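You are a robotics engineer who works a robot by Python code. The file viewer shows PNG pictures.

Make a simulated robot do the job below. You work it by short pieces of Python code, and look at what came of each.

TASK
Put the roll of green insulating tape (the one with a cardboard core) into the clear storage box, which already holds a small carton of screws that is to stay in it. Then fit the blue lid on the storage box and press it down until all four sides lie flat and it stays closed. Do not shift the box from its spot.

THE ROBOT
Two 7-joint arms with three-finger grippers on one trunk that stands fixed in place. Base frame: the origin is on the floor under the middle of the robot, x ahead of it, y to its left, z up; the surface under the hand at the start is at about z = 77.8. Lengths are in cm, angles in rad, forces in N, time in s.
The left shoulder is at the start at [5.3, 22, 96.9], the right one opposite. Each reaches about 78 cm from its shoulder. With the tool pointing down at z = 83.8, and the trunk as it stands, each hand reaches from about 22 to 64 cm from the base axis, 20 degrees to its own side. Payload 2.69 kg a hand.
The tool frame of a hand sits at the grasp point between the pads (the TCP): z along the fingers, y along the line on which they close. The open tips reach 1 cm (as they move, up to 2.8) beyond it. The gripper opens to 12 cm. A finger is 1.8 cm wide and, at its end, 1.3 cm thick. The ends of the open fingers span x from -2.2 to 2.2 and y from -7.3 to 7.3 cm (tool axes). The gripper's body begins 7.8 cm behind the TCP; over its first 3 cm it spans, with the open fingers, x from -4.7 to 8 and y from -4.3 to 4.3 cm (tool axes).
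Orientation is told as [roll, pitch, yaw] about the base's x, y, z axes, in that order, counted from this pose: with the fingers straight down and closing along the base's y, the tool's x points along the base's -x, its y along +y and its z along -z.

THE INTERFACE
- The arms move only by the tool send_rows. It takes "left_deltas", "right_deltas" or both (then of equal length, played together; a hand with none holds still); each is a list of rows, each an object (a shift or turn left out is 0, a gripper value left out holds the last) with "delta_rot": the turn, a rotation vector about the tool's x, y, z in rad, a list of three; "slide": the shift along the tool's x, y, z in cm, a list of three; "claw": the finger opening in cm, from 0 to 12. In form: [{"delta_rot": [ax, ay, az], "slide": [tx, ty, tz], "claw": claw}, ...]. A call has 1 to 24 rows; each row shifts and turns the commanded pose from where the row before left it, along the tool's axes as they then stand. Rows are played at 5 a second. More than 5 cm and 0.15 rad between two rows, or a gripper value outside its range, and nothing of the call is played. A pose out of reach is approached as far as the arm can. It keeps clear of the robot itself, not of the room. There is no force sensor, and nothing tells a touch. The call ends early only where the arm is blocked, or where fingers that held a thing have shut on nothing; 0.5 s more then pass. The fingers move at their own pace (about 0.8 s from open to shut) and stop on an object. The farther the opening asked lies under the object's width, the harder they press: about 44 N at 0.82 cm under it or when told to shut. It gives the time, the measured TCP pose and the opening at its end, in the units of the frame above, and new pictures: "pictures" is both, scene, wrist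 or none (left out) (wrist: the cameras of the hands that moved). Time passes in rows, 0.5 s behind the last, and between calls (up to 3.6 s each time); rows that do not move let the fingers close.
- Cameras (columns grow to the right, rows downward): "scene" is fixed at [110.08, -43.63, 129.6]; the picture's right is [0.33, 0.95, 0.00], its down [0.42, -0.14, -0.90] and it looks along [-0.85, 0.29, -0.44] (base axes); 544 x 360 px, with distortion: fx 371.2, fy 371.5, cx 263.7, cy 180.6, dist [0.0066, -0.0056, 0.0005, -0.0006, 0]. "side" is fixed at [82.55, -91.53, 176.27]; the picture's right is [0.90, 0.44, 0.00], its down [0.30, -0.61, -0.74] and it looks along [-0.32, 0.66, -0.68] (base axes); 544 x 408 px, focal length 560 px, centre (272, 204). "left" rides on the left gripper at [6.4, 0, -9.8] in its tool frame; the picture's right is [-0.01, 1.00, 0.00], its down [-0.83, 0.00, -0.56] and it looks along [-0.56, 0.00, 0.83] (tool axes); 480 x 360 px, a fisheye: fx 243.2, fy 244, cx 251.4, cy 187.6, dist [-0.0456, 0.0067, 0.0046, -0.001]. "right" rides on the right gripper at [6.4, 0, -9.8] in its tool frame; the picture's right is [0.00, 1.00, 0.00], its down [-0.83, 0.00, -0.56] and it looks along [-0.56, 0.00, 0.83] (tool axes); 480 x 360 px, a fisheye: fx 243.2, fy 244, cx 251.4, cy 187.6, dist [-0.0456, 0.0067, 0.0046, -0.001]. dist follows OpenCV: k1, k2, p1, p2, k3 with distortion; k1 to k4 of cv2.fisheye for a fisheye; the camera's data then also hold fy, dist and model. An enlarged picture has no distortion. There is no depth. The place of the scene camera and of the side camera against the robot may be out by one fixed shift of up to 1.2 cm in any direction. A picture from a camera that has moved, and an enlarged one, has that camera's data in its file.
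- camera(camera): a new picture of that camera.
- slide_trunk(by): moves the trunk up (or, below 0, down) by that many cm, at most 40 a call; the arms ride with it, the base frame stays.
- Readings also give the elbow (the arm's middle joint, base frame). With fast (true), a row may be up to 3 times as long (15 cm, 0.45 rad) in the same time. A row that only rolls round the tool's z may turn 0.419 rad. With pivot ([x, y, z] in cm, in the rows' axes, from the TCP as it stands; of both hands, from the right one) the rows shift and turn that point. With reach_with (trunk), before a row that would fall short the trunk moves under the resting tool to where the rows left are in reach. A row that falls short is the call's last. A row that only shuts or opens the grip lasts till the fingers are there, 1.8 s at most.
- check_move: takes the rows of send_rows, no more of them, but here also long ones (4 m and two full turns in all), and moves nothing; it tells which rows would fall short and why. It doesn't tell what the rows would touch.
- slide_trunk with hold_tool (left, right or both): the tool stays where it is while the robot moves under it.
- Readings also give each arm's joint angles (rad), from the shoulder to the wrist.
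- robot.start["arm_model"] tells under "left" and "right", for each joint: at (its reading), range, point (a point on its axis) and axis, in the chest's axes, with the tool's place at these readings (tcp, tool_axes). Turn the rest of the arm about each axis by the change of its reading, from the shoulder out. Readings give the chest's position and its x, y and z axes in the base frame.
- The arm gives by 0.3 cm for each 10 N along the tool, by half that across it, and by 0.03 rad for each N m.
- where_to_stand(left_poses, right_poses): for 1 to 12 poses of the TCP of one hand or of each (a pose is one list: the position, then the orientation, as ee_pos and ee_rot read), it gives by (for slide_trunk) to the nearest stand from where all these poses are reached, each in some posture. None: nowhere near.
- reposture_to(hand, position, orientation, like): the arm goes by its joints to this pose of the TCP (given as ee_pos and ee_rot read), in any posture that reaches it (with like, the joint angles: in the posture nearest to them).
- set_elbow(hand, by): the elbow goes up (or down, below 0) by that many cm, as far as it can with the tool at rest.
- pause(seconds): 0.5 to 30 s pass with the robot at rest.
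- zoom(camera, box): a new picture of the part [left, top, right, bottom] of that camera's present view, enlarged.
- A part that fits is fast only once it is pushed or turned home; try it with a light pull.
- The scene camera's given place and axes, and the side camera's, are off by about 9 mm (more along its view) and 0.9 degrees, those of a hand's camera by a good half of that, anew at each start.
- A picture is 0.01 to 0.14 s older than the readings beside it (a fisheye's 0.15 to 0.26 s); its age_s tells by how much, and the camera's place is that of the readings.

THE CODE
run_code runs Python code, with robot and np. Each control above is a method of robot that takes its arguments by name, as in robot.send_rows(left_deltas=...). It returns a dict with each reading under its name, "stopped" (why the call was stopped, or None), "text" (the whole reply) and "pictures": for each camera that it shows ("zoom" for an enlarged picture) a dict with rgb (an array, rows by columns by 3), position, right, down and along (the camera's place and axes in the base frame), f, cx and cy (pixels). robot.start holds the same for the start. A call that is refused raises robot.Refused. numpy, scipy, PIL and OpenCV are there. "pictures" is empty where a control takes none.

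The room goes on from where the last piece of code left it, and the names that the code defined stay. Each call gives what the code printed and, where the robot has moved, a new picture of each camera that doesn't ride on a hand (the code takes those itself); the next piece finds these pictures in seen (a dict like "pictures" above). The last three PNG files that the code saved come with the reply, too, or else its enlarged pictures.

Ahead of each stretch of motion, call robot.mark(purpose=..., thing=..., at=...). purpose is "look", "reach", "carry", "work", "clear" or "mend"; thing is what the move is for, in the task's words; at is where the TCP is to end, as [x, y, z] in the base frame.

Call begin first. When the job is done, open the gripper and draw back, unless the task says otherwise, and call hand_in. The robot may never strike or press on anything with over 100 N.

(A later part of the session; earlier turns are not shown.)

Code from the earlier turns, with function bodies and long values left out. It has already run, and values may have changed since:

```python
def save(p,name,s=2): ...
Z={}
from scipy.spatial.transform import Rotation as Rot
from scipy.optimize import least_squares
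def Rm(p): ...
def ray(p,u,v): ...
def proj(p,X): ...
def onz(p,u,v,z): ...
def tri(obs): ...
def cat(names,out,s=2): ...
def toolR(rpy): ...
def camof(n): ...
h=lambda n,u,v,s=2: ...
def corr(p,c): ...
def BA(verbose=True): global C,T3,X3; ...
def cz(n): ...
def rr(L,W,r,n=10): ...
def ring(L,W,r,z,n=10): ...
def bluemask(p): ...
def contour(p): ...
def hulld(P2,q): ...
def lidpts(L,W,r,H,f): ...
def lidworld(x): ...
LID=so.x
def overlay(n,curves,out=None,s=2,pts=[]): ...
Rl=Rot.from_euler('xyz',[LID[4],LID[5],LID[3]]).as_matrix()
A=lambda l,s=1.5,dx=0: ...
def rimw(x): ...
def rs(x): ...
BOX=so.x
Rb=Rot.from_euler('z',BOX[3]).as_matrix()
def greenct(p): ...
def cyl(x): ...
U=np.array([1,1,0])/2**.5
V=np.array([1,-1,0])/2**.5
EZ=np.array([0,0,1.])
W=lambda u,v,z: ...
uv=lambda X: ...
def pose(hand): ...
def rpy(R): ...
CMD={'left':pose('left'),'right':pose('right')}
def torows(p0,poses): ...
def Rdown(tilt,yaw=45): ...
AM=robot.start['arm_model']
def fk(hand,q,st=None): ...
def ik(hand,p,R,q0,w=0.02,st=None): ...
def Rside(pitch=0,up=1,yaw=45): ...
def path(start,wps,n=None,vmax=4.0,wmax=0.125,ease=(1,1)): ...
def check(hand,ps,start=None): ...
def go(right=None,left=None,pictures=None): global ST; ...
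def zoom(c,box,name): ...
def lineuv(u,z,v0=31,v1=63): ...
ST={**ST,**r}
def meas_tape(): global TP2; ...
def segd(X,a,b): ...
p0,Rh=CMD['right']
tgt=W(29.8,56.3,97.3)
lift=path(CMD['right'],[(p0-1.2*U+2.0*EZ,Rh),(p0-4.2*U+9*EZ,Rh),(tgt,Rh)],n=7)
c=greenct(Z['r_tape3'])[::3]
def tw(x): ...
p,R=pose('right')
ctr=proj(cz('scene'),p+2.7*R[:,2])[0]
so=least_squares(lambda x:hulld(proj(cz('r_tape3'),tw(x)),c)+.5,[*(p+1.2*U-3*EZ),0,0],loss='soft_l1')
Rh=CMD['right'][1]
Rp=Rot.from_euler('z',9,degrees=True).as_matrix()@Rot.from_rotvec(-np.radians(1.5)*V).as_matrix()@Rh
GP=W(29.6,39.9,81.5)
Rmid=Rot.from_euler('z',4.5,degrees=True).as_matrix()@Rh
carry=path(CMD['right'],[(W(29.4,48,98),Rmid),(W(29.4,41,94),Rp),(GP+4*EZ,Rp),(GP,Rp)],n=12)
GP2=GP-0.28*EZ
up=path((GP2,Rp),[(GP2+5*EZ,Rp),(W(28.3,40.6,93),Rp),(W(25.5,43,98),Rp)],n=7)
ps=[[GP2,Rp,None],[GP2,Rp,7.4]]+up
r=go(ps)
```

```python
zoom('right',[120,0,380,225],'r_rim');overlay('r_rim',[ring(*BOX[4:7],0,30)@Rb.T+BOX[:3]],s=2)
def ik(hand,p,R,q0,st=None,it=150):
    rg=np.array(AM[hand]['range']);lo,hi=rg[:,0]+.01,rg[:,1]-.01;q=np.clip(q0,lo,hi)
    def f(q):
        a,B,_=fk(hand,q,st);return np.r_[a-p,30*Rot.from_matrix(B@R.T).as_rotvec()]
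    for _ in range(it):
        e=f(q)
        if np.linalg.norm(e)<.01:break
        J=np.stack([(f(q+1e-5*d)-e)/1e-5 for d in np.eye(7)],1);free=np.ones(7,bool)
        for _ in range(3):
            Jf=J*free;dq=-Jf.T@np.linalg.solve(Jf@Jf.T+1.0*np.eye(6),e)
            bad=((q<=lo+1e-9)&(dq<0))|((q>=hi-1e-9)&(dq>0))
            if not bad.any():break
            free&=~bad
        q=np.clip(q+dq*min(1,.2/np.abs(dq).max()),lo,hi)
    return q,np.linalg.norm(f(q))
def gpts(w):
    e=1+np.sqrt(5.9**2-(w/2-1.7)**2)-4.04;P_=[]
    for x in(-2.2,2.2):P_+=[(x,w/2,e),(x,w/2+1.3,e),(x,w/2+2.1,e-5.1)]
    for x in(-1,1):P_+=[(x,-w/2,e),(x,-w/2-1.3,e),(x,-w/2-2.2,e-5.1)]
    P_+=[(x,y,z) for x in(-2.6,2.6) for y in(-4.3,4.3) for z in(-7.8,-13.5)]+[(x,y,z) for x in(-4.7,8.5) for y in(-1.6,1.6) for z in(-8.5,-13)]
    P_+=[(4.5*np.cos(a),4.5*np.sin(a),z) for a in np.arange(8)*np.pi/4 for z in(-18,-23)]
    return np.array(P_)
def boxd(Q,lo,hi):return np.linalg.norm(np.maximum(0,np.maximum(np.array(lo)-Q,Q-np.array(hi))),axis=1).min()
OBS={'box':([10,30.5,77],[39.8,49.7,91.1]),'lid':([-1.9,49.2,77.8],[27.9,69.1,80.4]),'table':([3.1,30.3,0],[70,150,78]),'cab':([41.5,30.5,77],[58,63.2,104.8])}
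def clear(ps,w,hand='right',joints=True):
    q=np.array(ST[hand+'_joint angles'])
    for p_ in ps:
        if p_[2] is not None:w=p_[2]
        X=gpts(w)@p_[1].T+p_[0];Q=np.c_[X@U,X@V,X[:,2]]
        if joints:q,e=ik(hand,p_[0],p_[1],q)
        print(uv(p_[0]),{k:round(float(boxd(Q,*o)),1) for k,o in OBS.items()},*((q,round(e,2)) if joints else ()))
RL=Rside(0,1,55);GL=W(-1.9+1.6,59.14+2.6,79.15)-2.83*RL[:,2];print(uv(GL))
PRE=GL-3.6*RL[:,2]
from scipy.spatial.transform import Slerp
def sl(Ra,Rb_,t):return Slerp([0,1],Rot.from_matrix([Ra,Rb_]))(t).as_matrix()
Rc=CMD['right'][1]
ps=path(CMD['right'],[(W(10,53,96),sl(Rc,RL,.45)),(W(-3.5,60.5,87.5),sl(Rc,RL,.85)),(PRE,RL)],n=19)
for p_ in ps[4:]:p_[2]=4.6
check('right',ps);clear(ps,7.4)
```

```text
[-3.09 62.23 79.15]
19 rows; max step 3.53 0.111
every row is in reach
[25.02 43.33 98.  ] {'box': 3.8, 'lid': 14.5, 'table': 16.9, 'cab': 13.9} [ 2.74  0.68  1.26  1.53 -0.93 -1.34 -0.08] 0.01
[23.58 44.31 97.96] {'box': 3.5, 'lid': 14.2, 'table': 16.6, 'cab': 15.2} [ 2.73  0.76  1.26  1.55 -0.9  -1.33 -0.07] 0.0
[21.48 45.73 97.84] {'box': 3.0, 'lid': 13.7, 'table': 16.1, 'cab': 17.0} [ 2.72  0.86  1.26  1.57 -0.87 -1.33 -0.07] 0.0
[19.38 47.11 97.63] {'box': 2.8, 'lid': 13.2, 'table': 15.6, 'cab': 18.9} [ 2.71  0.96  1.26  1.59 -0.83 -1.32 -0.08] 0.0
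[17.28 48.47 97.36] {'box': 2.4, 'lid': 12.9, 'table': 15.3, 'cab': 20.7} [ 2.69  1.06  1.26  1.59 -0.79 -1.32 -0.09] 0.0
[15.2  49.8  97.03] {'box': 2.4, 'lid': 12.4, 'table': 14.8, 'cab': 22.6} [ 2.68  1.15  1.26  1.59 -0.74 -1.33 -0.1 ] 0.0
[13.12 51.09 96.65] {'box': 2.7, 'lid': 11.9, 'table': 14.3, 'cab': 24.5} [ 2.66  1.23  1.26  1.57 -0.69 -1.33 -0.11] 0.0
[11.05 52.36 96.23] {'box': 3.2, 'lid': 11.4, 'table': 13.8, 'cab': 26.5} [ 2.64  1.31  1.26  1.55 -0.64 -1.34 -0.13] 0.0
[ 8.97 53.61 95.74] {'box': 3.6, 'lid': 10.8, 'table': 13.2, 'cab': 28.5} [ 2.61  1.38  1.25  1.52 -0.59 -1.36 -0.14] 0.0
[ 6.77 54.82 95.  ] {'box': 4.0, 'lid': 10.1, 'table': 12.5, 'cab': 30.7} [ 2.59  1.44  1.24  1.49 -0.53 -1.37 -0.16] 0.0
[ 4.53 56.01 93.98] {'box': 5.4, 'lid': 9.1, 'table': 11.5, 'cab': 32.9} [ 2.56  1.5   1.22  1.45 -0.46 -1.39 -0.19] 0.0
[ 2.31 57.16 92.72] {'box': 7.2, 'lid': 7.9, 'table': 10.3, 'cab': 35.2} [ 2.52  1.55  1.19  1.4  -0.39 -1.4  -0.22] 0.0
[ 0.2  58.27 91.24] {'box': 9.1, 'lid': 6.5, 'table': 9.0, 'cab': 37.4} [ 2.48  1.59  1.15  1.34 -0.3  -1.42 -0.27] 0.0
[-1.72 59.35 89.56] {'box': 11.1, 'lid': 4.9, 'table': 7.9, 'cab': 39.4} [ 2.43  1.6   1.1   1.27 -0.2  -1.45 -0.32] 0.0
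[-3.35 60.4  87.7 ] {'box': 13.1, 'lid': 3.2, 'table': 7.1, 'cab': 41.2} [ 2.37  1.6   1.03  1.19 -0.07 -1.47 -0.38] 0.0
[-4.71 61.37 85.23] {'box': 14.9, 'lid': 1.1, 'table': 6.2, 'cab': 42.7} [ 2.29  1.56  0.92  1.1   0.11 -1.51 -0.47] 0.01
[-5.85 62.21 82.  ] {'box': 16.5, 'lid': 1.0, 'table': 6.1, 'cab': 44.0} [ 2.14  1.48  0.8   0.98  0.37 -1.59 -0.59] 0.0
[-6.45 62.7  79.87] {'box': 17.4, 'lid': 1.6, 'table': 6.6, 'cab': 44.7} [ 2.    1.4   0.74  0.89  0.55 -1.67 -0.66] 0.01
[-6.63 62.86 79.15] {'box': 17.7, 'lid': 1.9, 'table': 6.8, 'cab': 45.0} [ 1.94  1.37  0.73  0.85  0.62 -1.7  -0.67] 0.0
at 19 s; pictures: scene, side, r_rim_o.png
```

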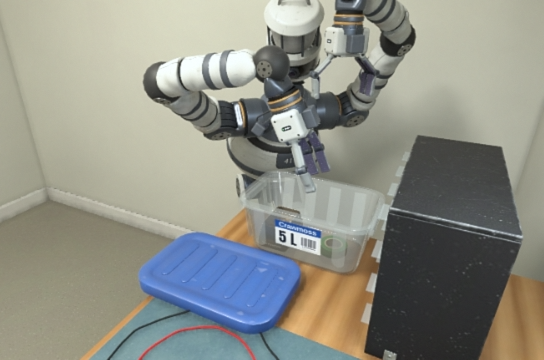

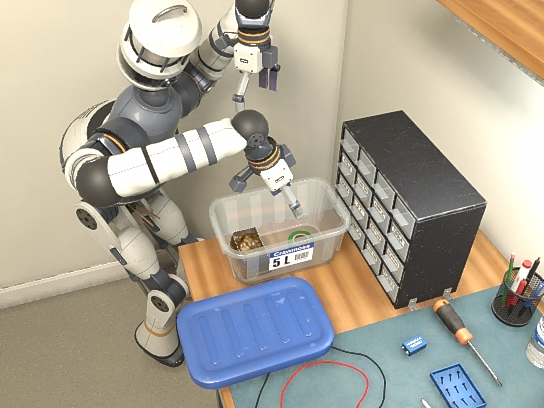

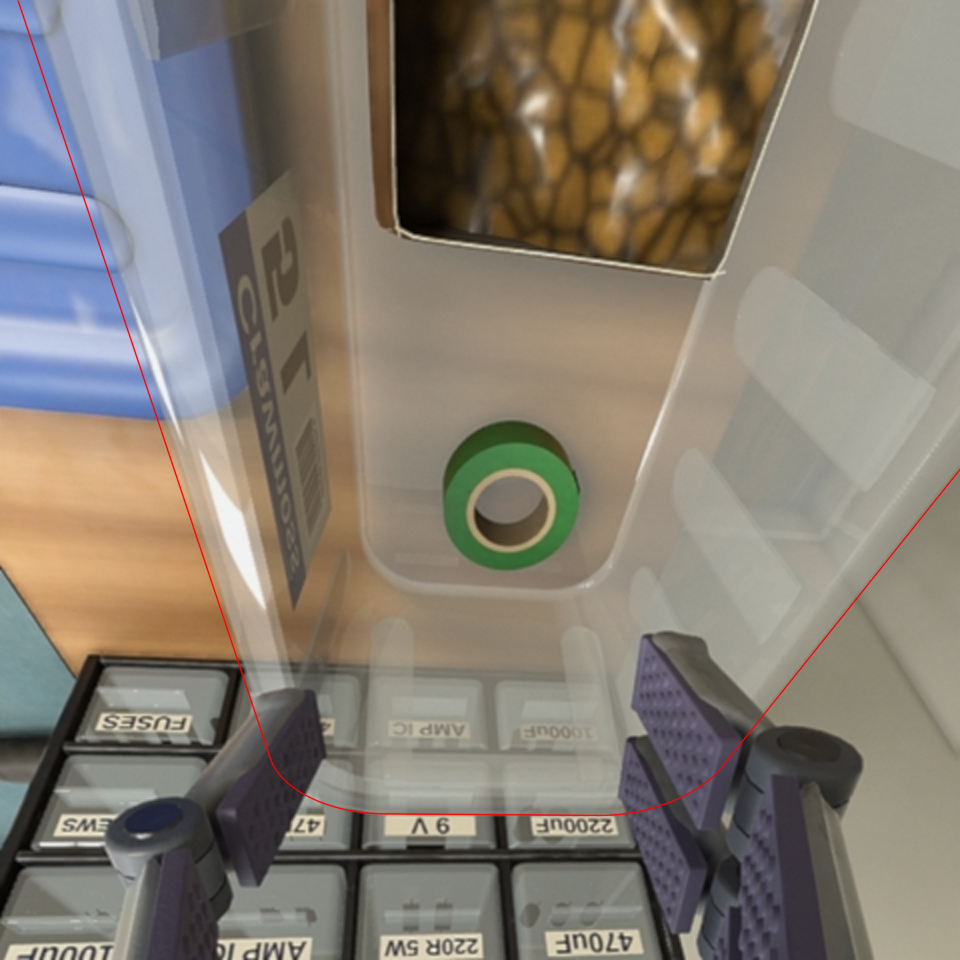

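```python
PRE=GL-3.8*RL[:,2]
ps=path(CMD['right'],[(W(10,53.5,98.5),sl(Rc,RL,.45)),(W(-5.6,60.5,88.5),sl(Rc,RL,.85)),(PRE,RL)],n=19)
for p_ in ps[4:]:p_[2]=4.6
check('right',ps);clear(ps,7.4,joints=False)
robot.mark(purpose='reach',thing='blue lid',at=[float(a) for a in GL])
r=go(ps)
```

```text
19 rows; max step 3.6 0.113
every row is in reach
[25.05 43.37 98.04] {'box': 3.8, 'lid': 14.6, 'table': 16.9, 'cab': 13.9}
[23.7  44.44 98.16] {'box': 3.7, 'lid': 14.4, 'table': 16.8, 'cab': 15.1}
[21.66 45.97 98.3 ] {'box': 3.5, 'lid': 14.2, 'table': 16.6, 'cab': 16.8}
[19.59 47.45 98.39] {'box': 3.6, 'lid': 13.9, 'table': 16.3, 'cab': 18.7}
[17.48 48.87 98.45] {'box': 3.5, 'lid': 14.0, 'table': 16.4, 'cab': 20.5}
[15.33 50.25 98.48] {'box': 4.0, 'lid': 13.8, 'table': 16.2, 'cab': 22.4}
[13.16 51.6  98.5 ] {'box': 4.4, 'lid': 13.7, 'table': 16.1, 'cab': 24.5}
[10.98 52.92 98.5 ] {'box': 5.1, 'lid': 13.6, 'table': 16.0, 'cab': 26.6}
[ 8.7  54.21 98.39] {'box': 5.8, 'lid': 13.5, 'table': 15.9, 'cab': 28.8}
[ 6.04 55.42 97.7 ] {'box': 6.8, 'lid': 12.8, 'table': 15.2, 'cab': 31.4}
[ 3.18 56.55 96.47] {'box': 8.0, 'lid': 11.6, 'table': 14.0, 'cab': 34.3}
[ 0.34 57.62 94.81] {'box': 9.8, 'lid': 10.0, 'table': 12.4, 'cab': 37.1}
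[-2.22 58.64 92.84] {'box': 11.8, 'lid': 8.1, 'table': 11.1, 'cab': 39.8}
[-4.29 59.6  90.69] {'box': 13.6, 'lid': 6.1, 'table': 10.1, 'cab': 42.0}
[-5.62 60.52 88.46] {'box': 15.1, 'lid': 4.3, 'table': 9.0, 'cab': 43.5}
[-6.37 61.41 85.64] {'box': 16.3, 'lid': 2.3, 'table': 7.8, 'cab': 44.4}
[-6.78 62.25 82.17] {'box': 17.3, 'lid': 2.0, 'table': 7.0, 'cab': 45.0}
[-6.84 62.73 79.91] {'box': 17.7, 'lid': 2.0, 'table': 7.0, 'cab': 45.2}
[-6.83 62.89 79.15] {'box': 17.9, 'lid': 2.1, 'table': 7.0, 'cab': 45.2}
right t 22.8 uvz [-6.84 62.76 79.36] err [-0.01 -0.14  0.21] [-0.26 -0.09 -0.52] grip 4.62 q [2.054, 1.379, 0.597, 0.883, 0.639, -1.686, -0.691] elbow [12.72, -50.21, 94.8]
at 23 s; pictures: scene, side
```

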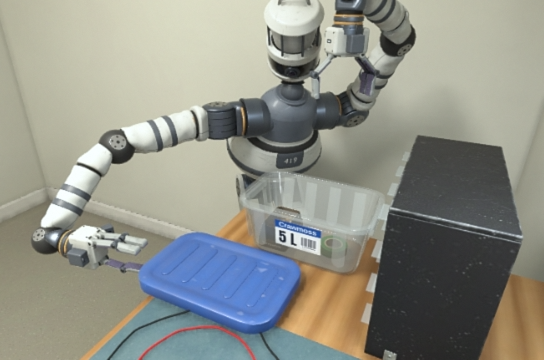

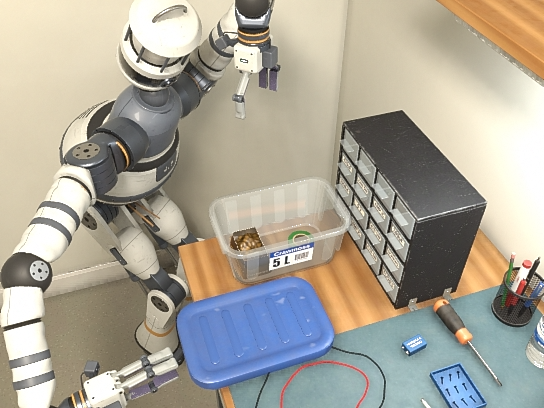

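```python
def lidcurves(p,R,n=20):
    def dens(c):return np.vstack([np.linspace(c[i],c[(i+1)%len(c)],6,endpoint=False) for i in range(len(c))])
    return [dens(ring(*LID[6:9],z,n))@R.T+p for z in(0,LID[9])]
Z['r8']=robot.camera(camera='right')['pictures']['right'];overlay('r8',lidcurves(LID[:3],Rl))
zoom('right',[170,30,330,210],'r8z');overlay('r8z',lidcurves(LID[:3],Rl))
zoom('scene',[85,215,315,345],'sc_lid2');zoom('side',[120,260,345,408],'side_lid2')
overlay('sc_lid2',lidcurves(LID[:3],Rl))
print(Z['r8']['position'])
```

```text
[ 28.66 -53.46  79.44]
at 23 s; pictures: r8_o.png, r8z_o.png, sc_lid2_o.png
```

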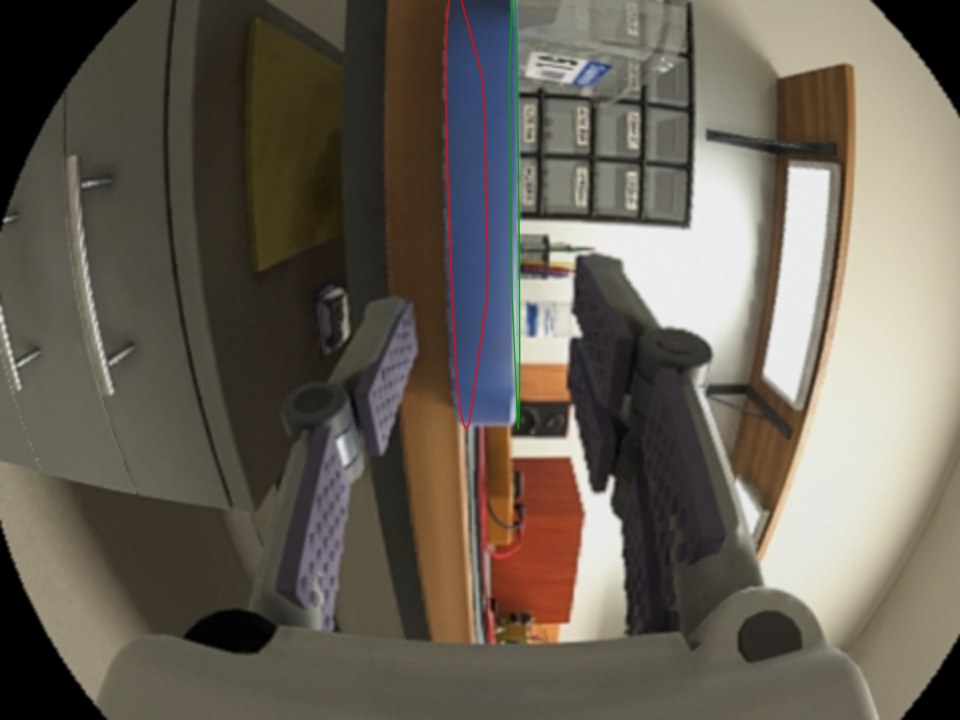

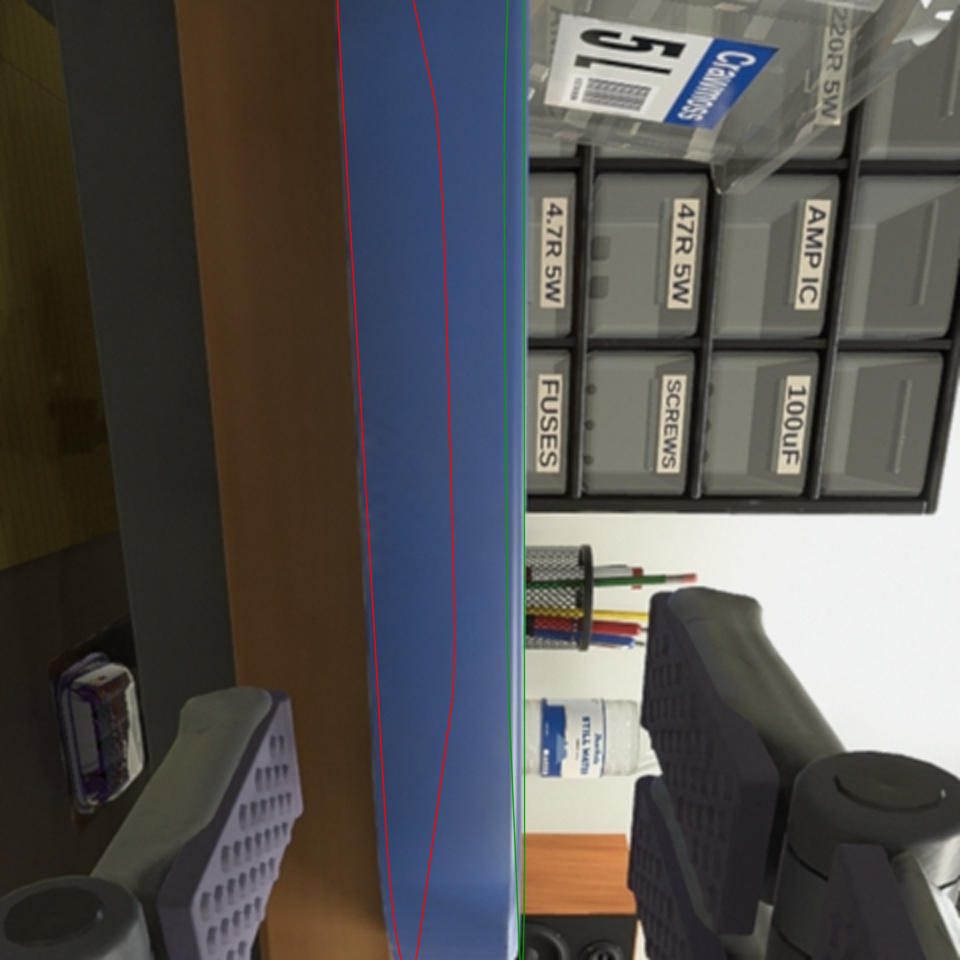

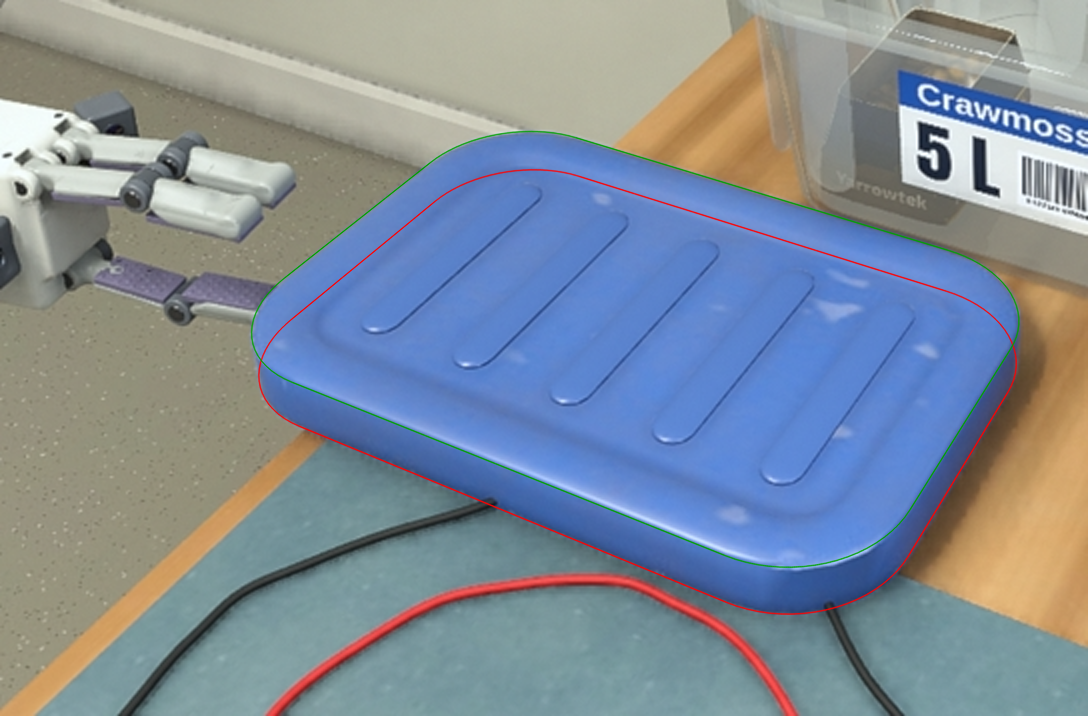

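```python
GL[2]=79.1
ps=path(CMD['right'],[(GL,RL)],n=4)+[[GL,RL,1.25]]
robot.mark(purpose='reach',thing='blue lid',at=[float(a) for a in GL])
r=go(ps)
Z['r9']=robot.camera(camera='right')['pictures']['right'];overlay('r9',lidcurves(LID[:3],Rl))
zoom('scene',[85,215,315,345],'sc_lid2');zoom('side',[120,260,345,408],'side_lid2')
overlay('sc_lid2',lidcurves(LID[:3],Rl));overlay('side_lid2',lidcurves(LID[:3],Rl))
```

```text
right t 24.7 uvz [-3.01 62.13 79.3 ] err [ 0.07 -0.11  0.2 ] [-0.09 -0.64 -0.46] grip 2.35 q [2.136, 1.393, 0.609, 1.038, 0.586, -1.536, -0.712] elbow [12.18, -50.58, 95.68]
at 25 s; pictures: scene, side, r9_o.png, sc_lid2_o.png, side_lid2_o.png
```

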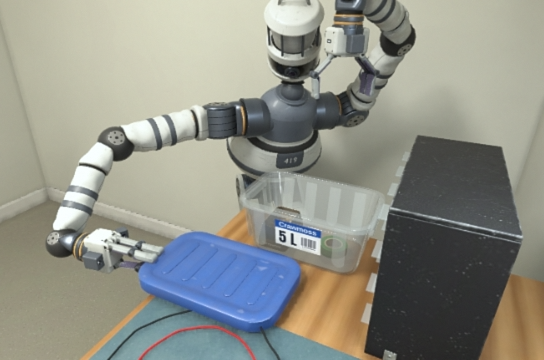

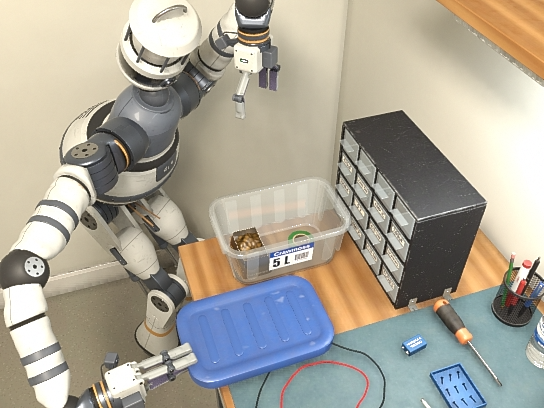

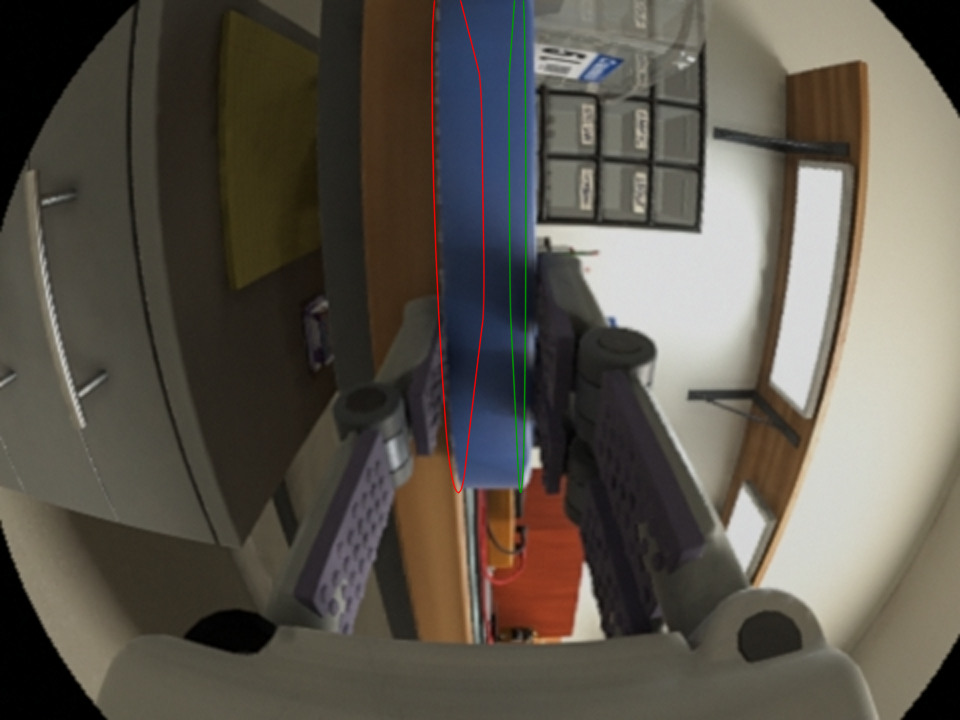

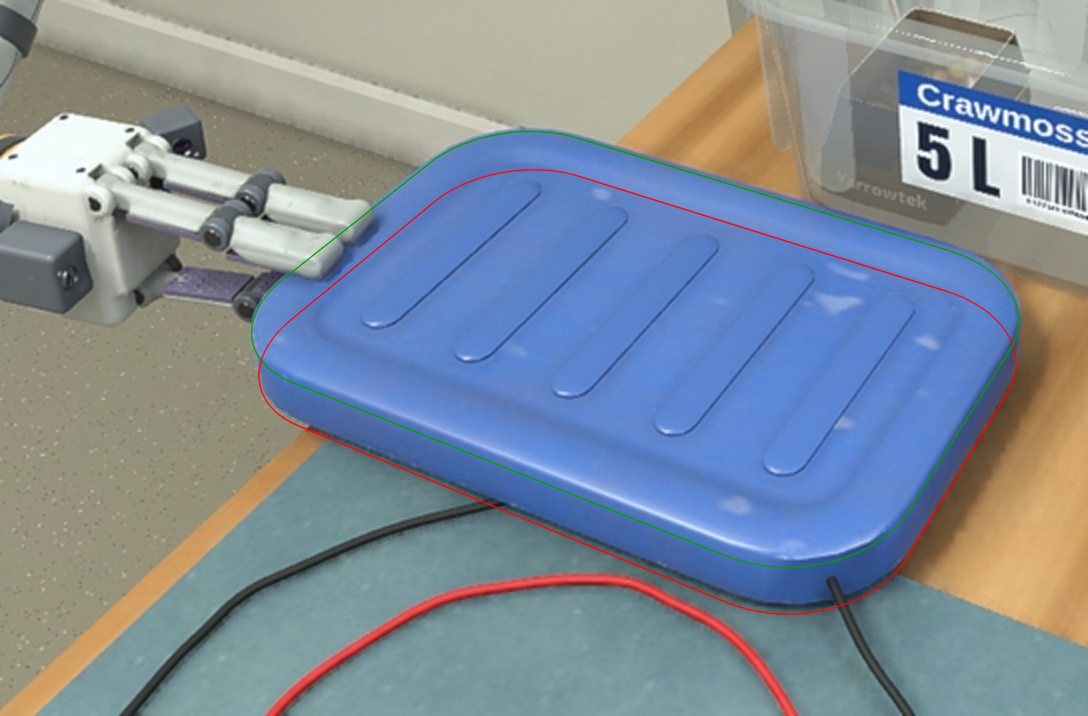

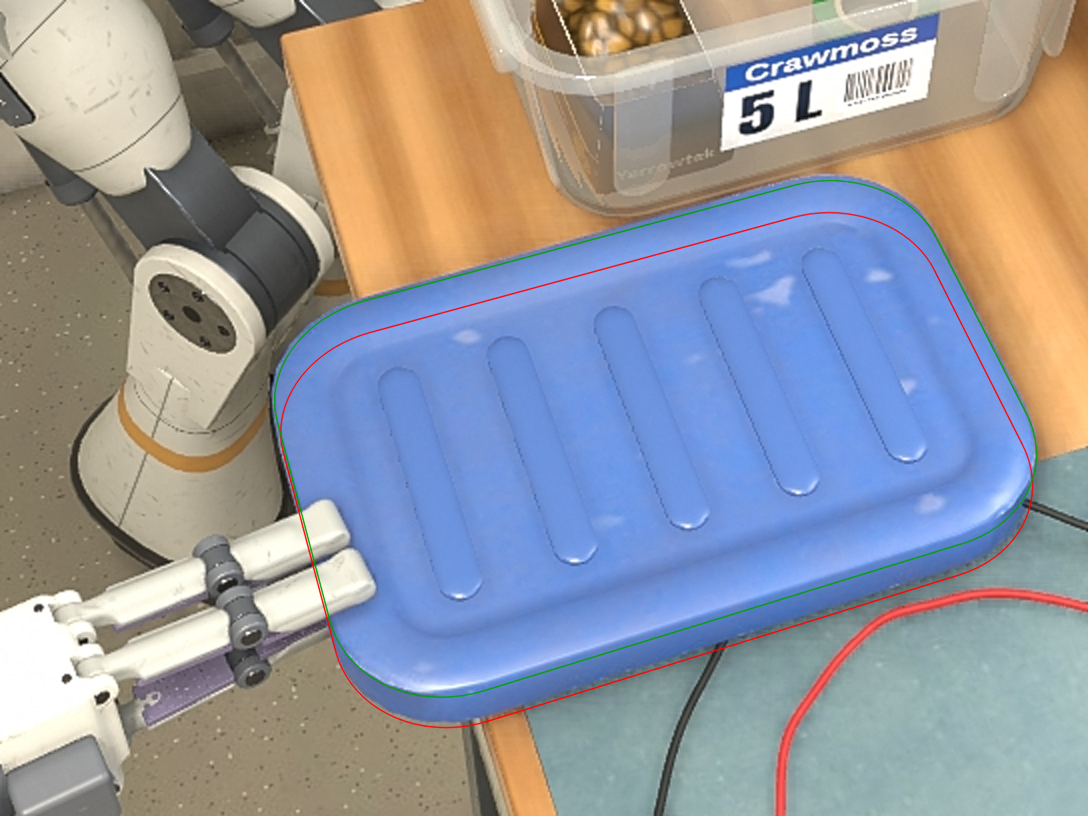

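```python
zoom('scene',[225,300,305,360],'sc_c1');zoom('side',[305,320,385,385],'side_c1');cat(['sc_c1','side_c1'],'a.png',1.5)
zoom('scene',[130,285,220,345],'sc_c2');zoom('side',[230,350,310,408],'side_c2');cat(['sc_c2','side_c2'],'b.png',1.5)
zoom('left',[70,190,170,270],'l_c');save(Z['l_c'],'c.png',2)
```

```text
at 25 s; pictures: a.png, b.png, c.png
```

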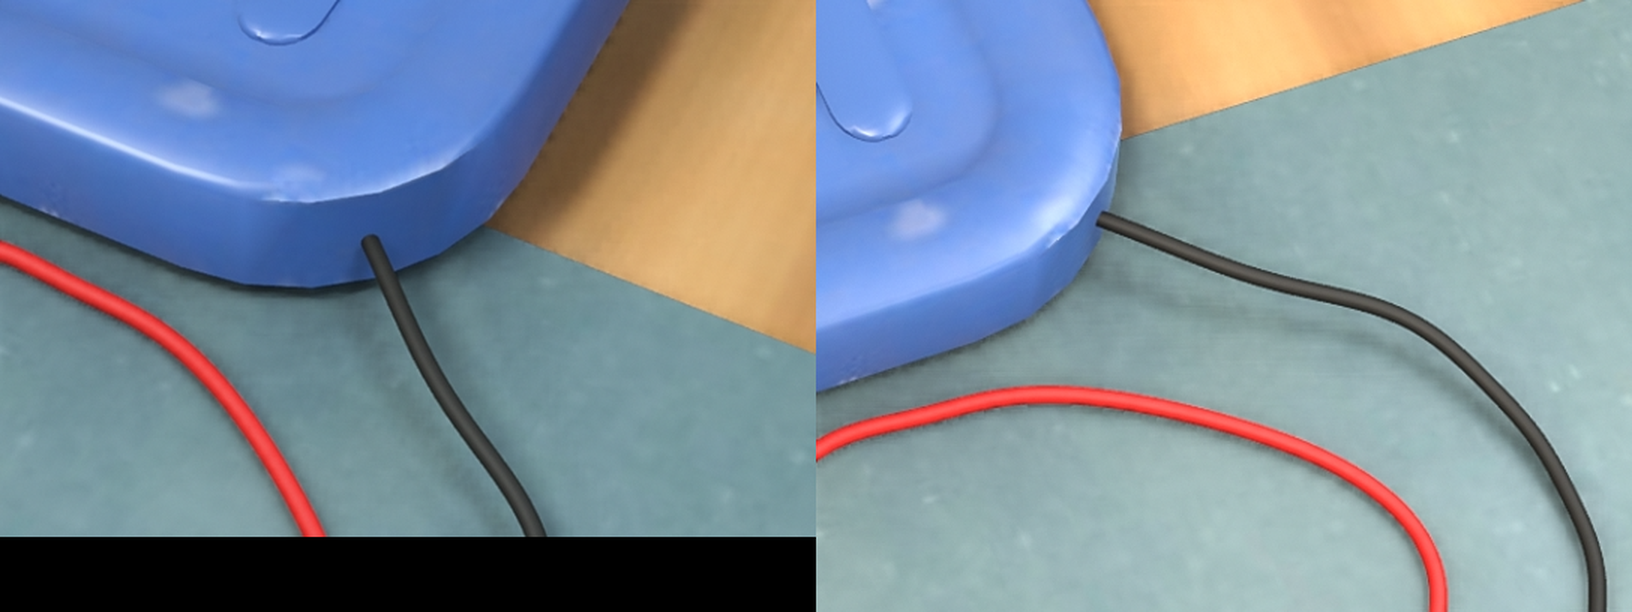

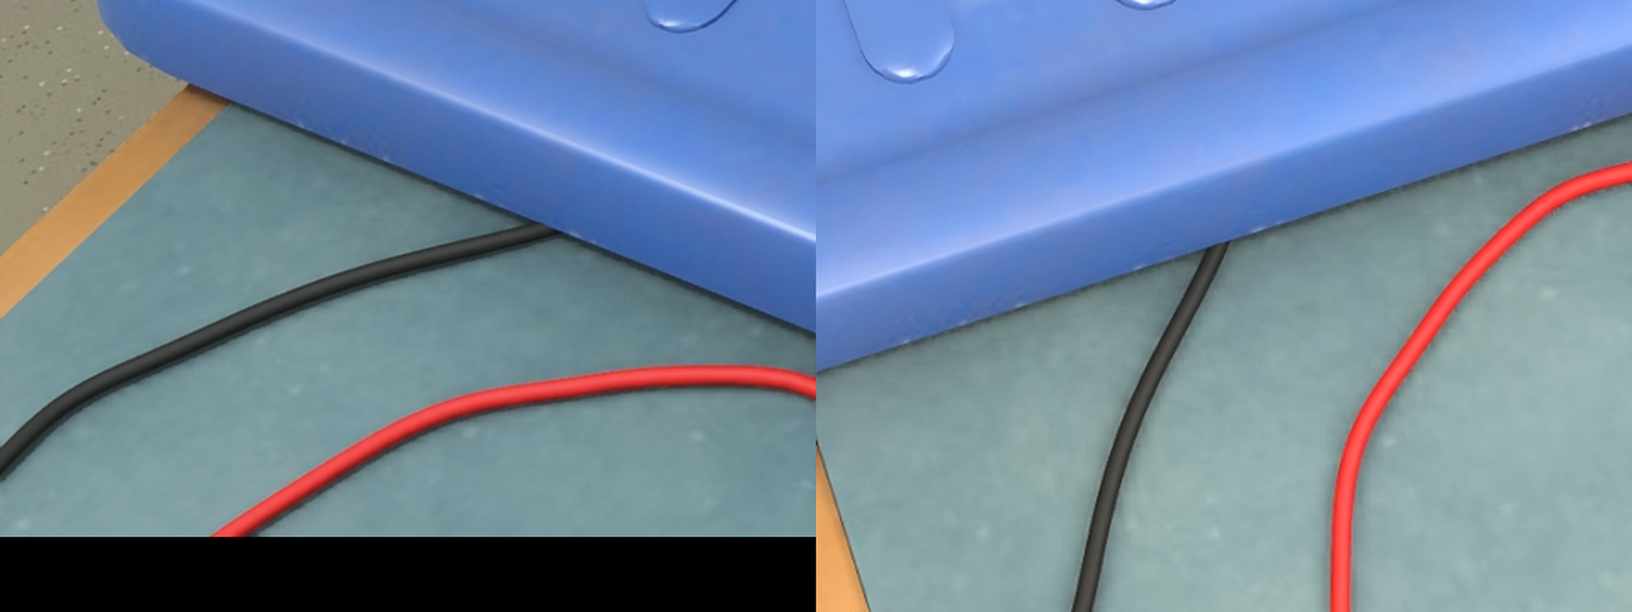

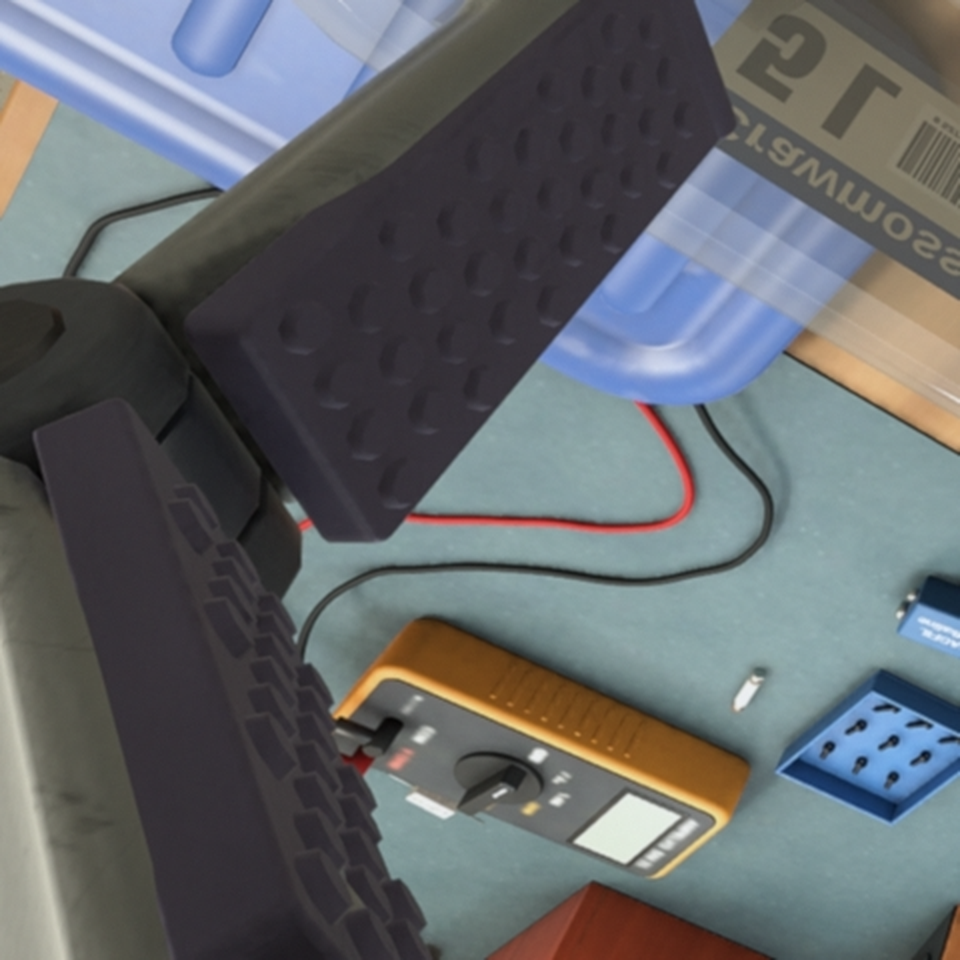

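```python
UP=GL+1.0*V+18*EZ+2.0*U
ps=path(CMD['right'],[(GL+1.2*V+3*EZ,RL),(GL+2.4*V+8*EZ+.5*U,RL),(GL+2.4*V+14*EZ+1.2*U,RL),(UP,RL)],n=9)
check('right',ps)
PL=W(8.8,43.2,93.8)
robot.mark(purpose='carry',thing='blue lid',at=[float(a) for a in PL])
r=go(ps)
```

```text
9 rows; max step 2.84 0.0
every row is in reach
right t 27.0 uvz [-1.23 62.99 97.25] err [-0.14 -0.24  0.15] [-0.31 -0.06 -0.41] grip 2.32 q [2.772, 1.625, 0.901, 1.253, -0.072, -1.314, 0.047] elbow [6.81, -51.37, 95.97]
at 27 s; pictures: scene, side
```

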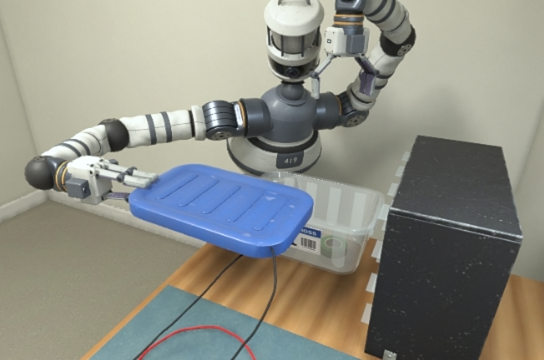

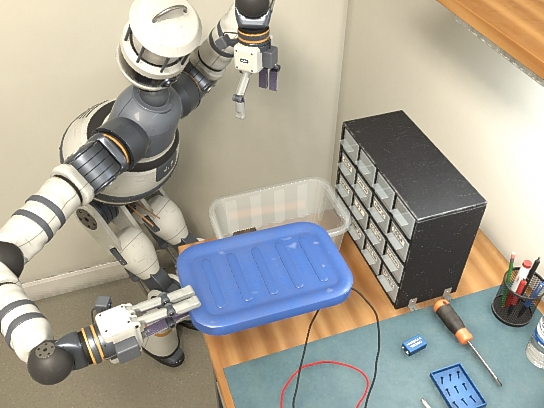

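```python
Z['r10']=robot.camera(camera='right')['pictures']['right']
PB=[onz(cz('r_f1'),577/1.5,535/1.5,78.5),onz(cz('r_f1'),668/1.5,440/1.5,78.5),onz(cz('r_f1'),642/1.5,568/1.5,78.5)]
print([uv(a) for a in PB])
overlay('r10',[],pts=PB)
zoom('scene',[180,200,330,320],'sc_c1');zoom('side',[280,250,400,360],'side_c1');cat(['sc_c1','side_c1'],'a.png',1.5)
Z['l10']=robot.camera(camera='left')['pictures']['left'];overlay('l10',[],pts=PB)
```

```text
[array([  8.9 , 109.66,  78.5 ]), array([ 8.57, 96.89, 78.5 ]), array([ 14.01, 109.66,  78.5 ])]
at 27 s; pictures: r10_o.png, a.png, l10_o.png
```

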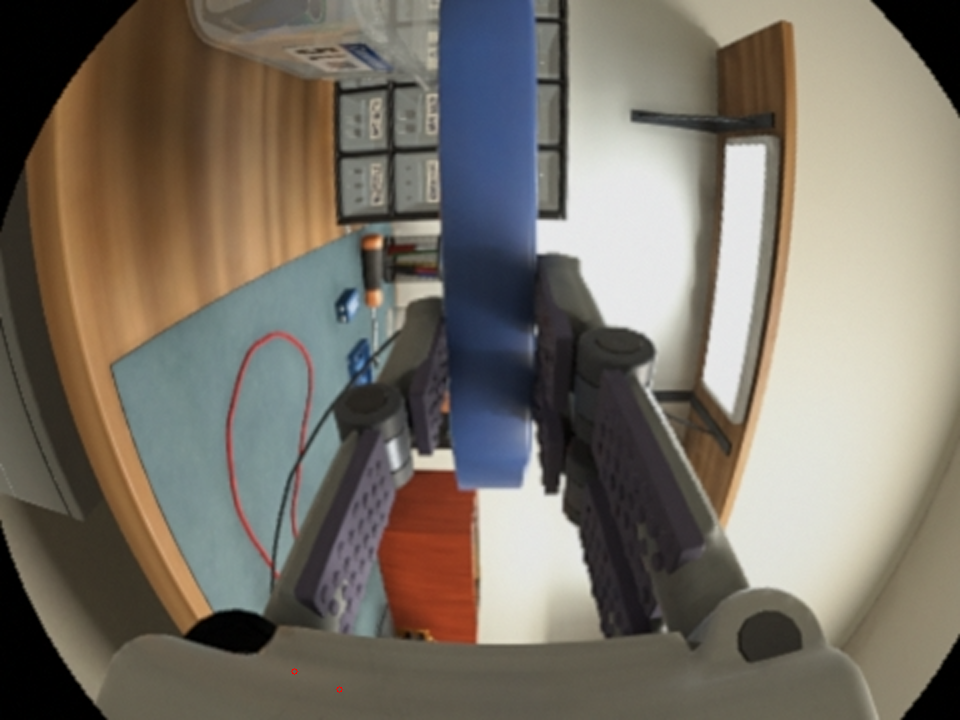

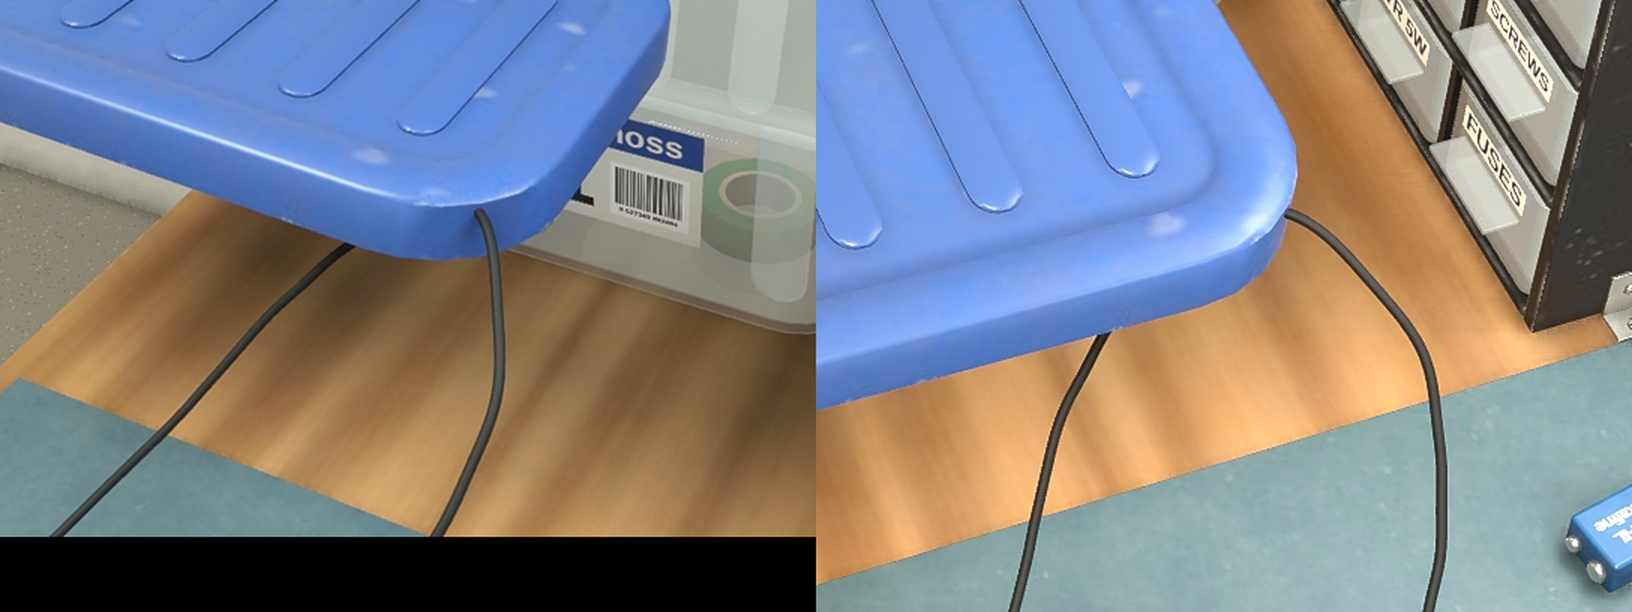

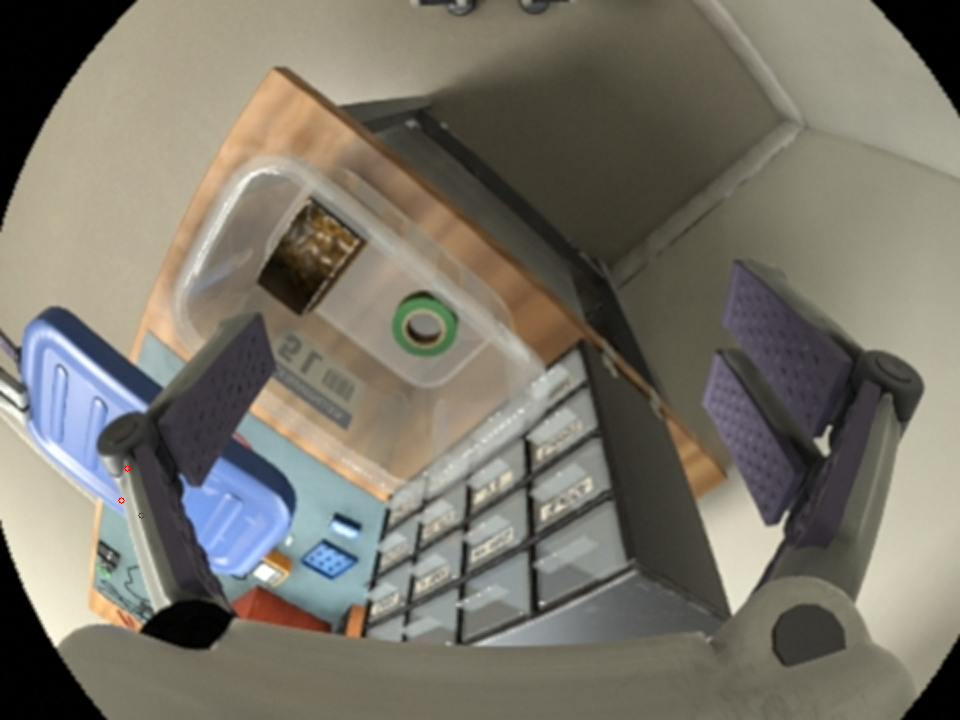

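```python
pts=[(296,468),(320,435),(345,398),(365,366),(385,355),(420,350),(452,350)]
a=[uv(onz(cz('right'),u/2,v/2,78.2)) for u,v in pts];print(np.array(a))
pts=[(566,430),(569,455),(562,477),(540,492),(510,495),(460,491),(415,491),(398,502),(393,525),(397,543)]
b=[uv(onz(cz('right'),u/2,v/2,78.2)) for u,v in pts];print(np.array(b))
print('len probe side',np.linalg.norm(np.diff(a,axis=0),axis=1).sum(),'under lid >=',np.linalg.norm(a[-1]-b[0]),'meter side',np.linalg.norm(np.diff(b,axis=0),axis=1).sum())
X,e=tri([(cz('sc_c1'),479/1.5,211/1.5),(cz('side_c1'),(1286-816)/1.5,212/1.5)]);print(uv(X),e)
def fitlid(names,x0,masks=None):
    ct={n:contour(Z[n])[::3] for n in names}
    for n in ct:
        c=ct[n];H_,W_=Z[n]['rgb'].shape[:2];ct[n]=c[(c[:,0]>2)&(c[:,1]>2)&(c[:,0]<W_-2)&(c[:,1]<H_-2)]
    def rs(x):
        Wd=lidworld(np.r_[x,LID[6:]]);return np.concatenate([hulld(proj(cz(n),Wd),ct[n])+0.5 for n in ct])
    so=least_squares(rs,x0,loss='soft_l1');so=least_squares(rs,so.x,loss='cauchy',f_scale=.7)
    print('lid uvz',uv(so.x[:3]),'yaw,roll,pitch',np.degrees(so.x[3:]),'res',np.median(np.abs(so.fun)).round(2));return so.x
def lidR(x):return Rot.from_euler('xyz',[x[4],x[5],x[3]]).as_matrix()
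zoom('scene',[120,150,325,275],'sc_lid3');zoom('side',[170,210,360,350],'side_lid3')
LX=fitlid(['sc_lid3','side_lid3'],[*W(15,60,96),.786,0,0])
zoom('right',[90,130,230,320],'r_c');save(Z['r_c'],'c.png',2)
```

```text
[[ 8.71 98.26 78.2 ]
 [ 8.12 90.45 78.2 ]
 [ 7.32 83.34 78.2 ]
 [ 6.54 78.17 78.2 ]
 [ 7.29 75.54 78.2 ]
 [ 9.55 72.49 78.2 ]
 [11.89 70.19 78.2 ]]
[[ 27.95  68.95  78.2 ]
 [ 31.17  71.22  78.2 ]
 [ 33.42  74.24  78.2 ]
 [ 33.48  77.98  78.2 ]
 [ 31.17  81.03  78.2 ]
 [ 26.19  85.02  78.2 ]
 [ 22.21  89.29  78.2 ]
 [ 22.    92.76  78.2 ]
 [ 24.48  97.41  78.2 ]
 [ 27.43 100.55  78.2 ]]
len probe side 30.02653593568209 under lid >= 16.10612029647449 meter side 40.55103956232812
[28.43 68.18 96.89] [0.0, 0.0]
lid uvz [14.86 59.8  95.53] yaw,roll,pitch [45.61 -0.72  2.37] res 0.42
at 27 s; pictures: c.png
```

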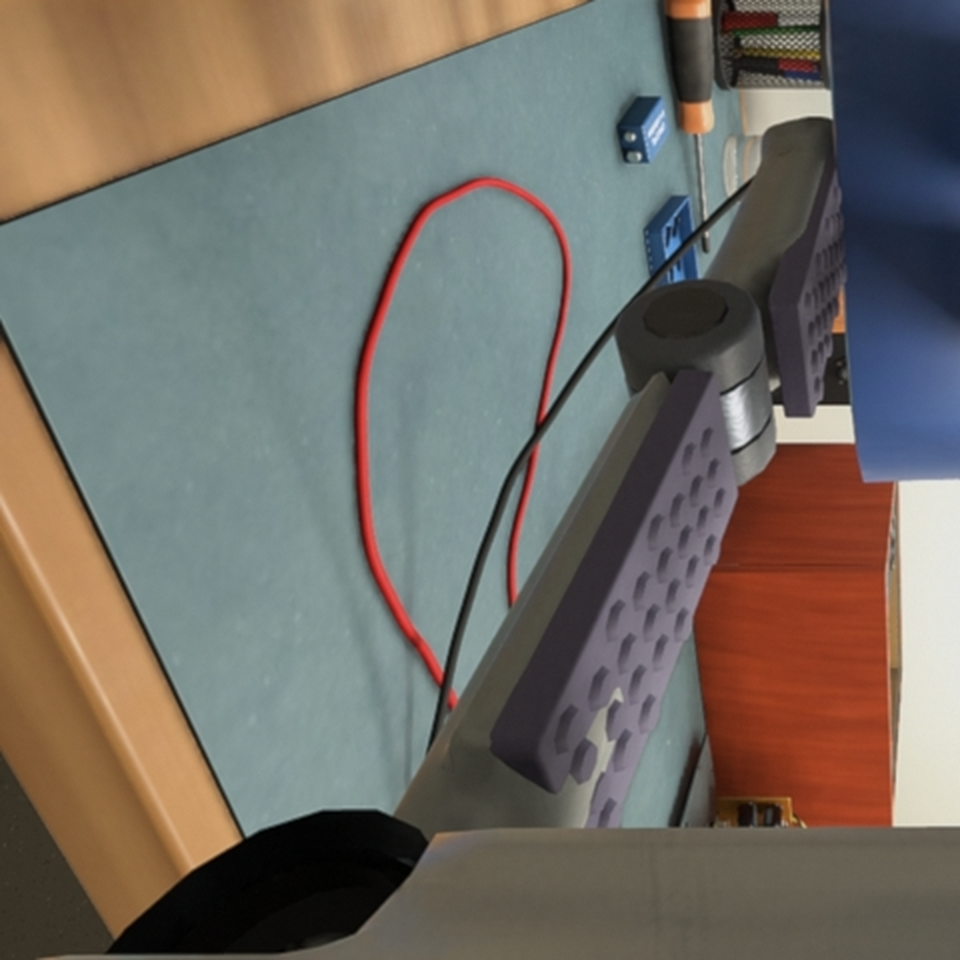

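```python
def rollU(deg):return Rot.from_rotvec(-np.radians(deg)*U).as_matrix()
print(uv(rollU(35)@V))
T1=UP-4*U-2*V+1*EZ
ps=path(CMD['right'],[(T1,rollU(35)@RL)],n=8)
check('right',ps)
CMD['left']=pose('left')
robot.mark(purpose='mend',thing='blue lid',at=[float(a) for a in T1])
r=go(ps,[[*CMD['left'],1.3] for _ in ps])
Z['r11']=robot.camera(camera='right')['pictures']['right'];overlay('r11',[],pts=PB)
zoom('left',[40,190,170,310],'l_c');overlay('l_c',[],pts=PB)
```

```text
[-0.    0.82  0.57]
8 rows; max step 0.81 0.108
every row is in reach
right t 28.9 uvz [-5.02 61.12 98.28] err [ 0.07 -0.11  0.18] [ 0.09 -0.31 -0.27] grip 2.32 q [2.66, 1.761, 1.223, 1.346, -0.321, -1.368, -0.347] elbow [3.58, -50.86, 94.57]
left t 28.9 uvz [ 25.01  23.5  110.11] err [0.02 0.02 0.02] [-0.11  0.    0.  ] grip 1.24 q [2.953, 0.119, 1.504, 1.15, -0.721, -1.95, 1.171] elbow [22.93, 22.48, 120.13]
at 29 s; pictures: scene, side, r11_o.png, l_c_o.png
```

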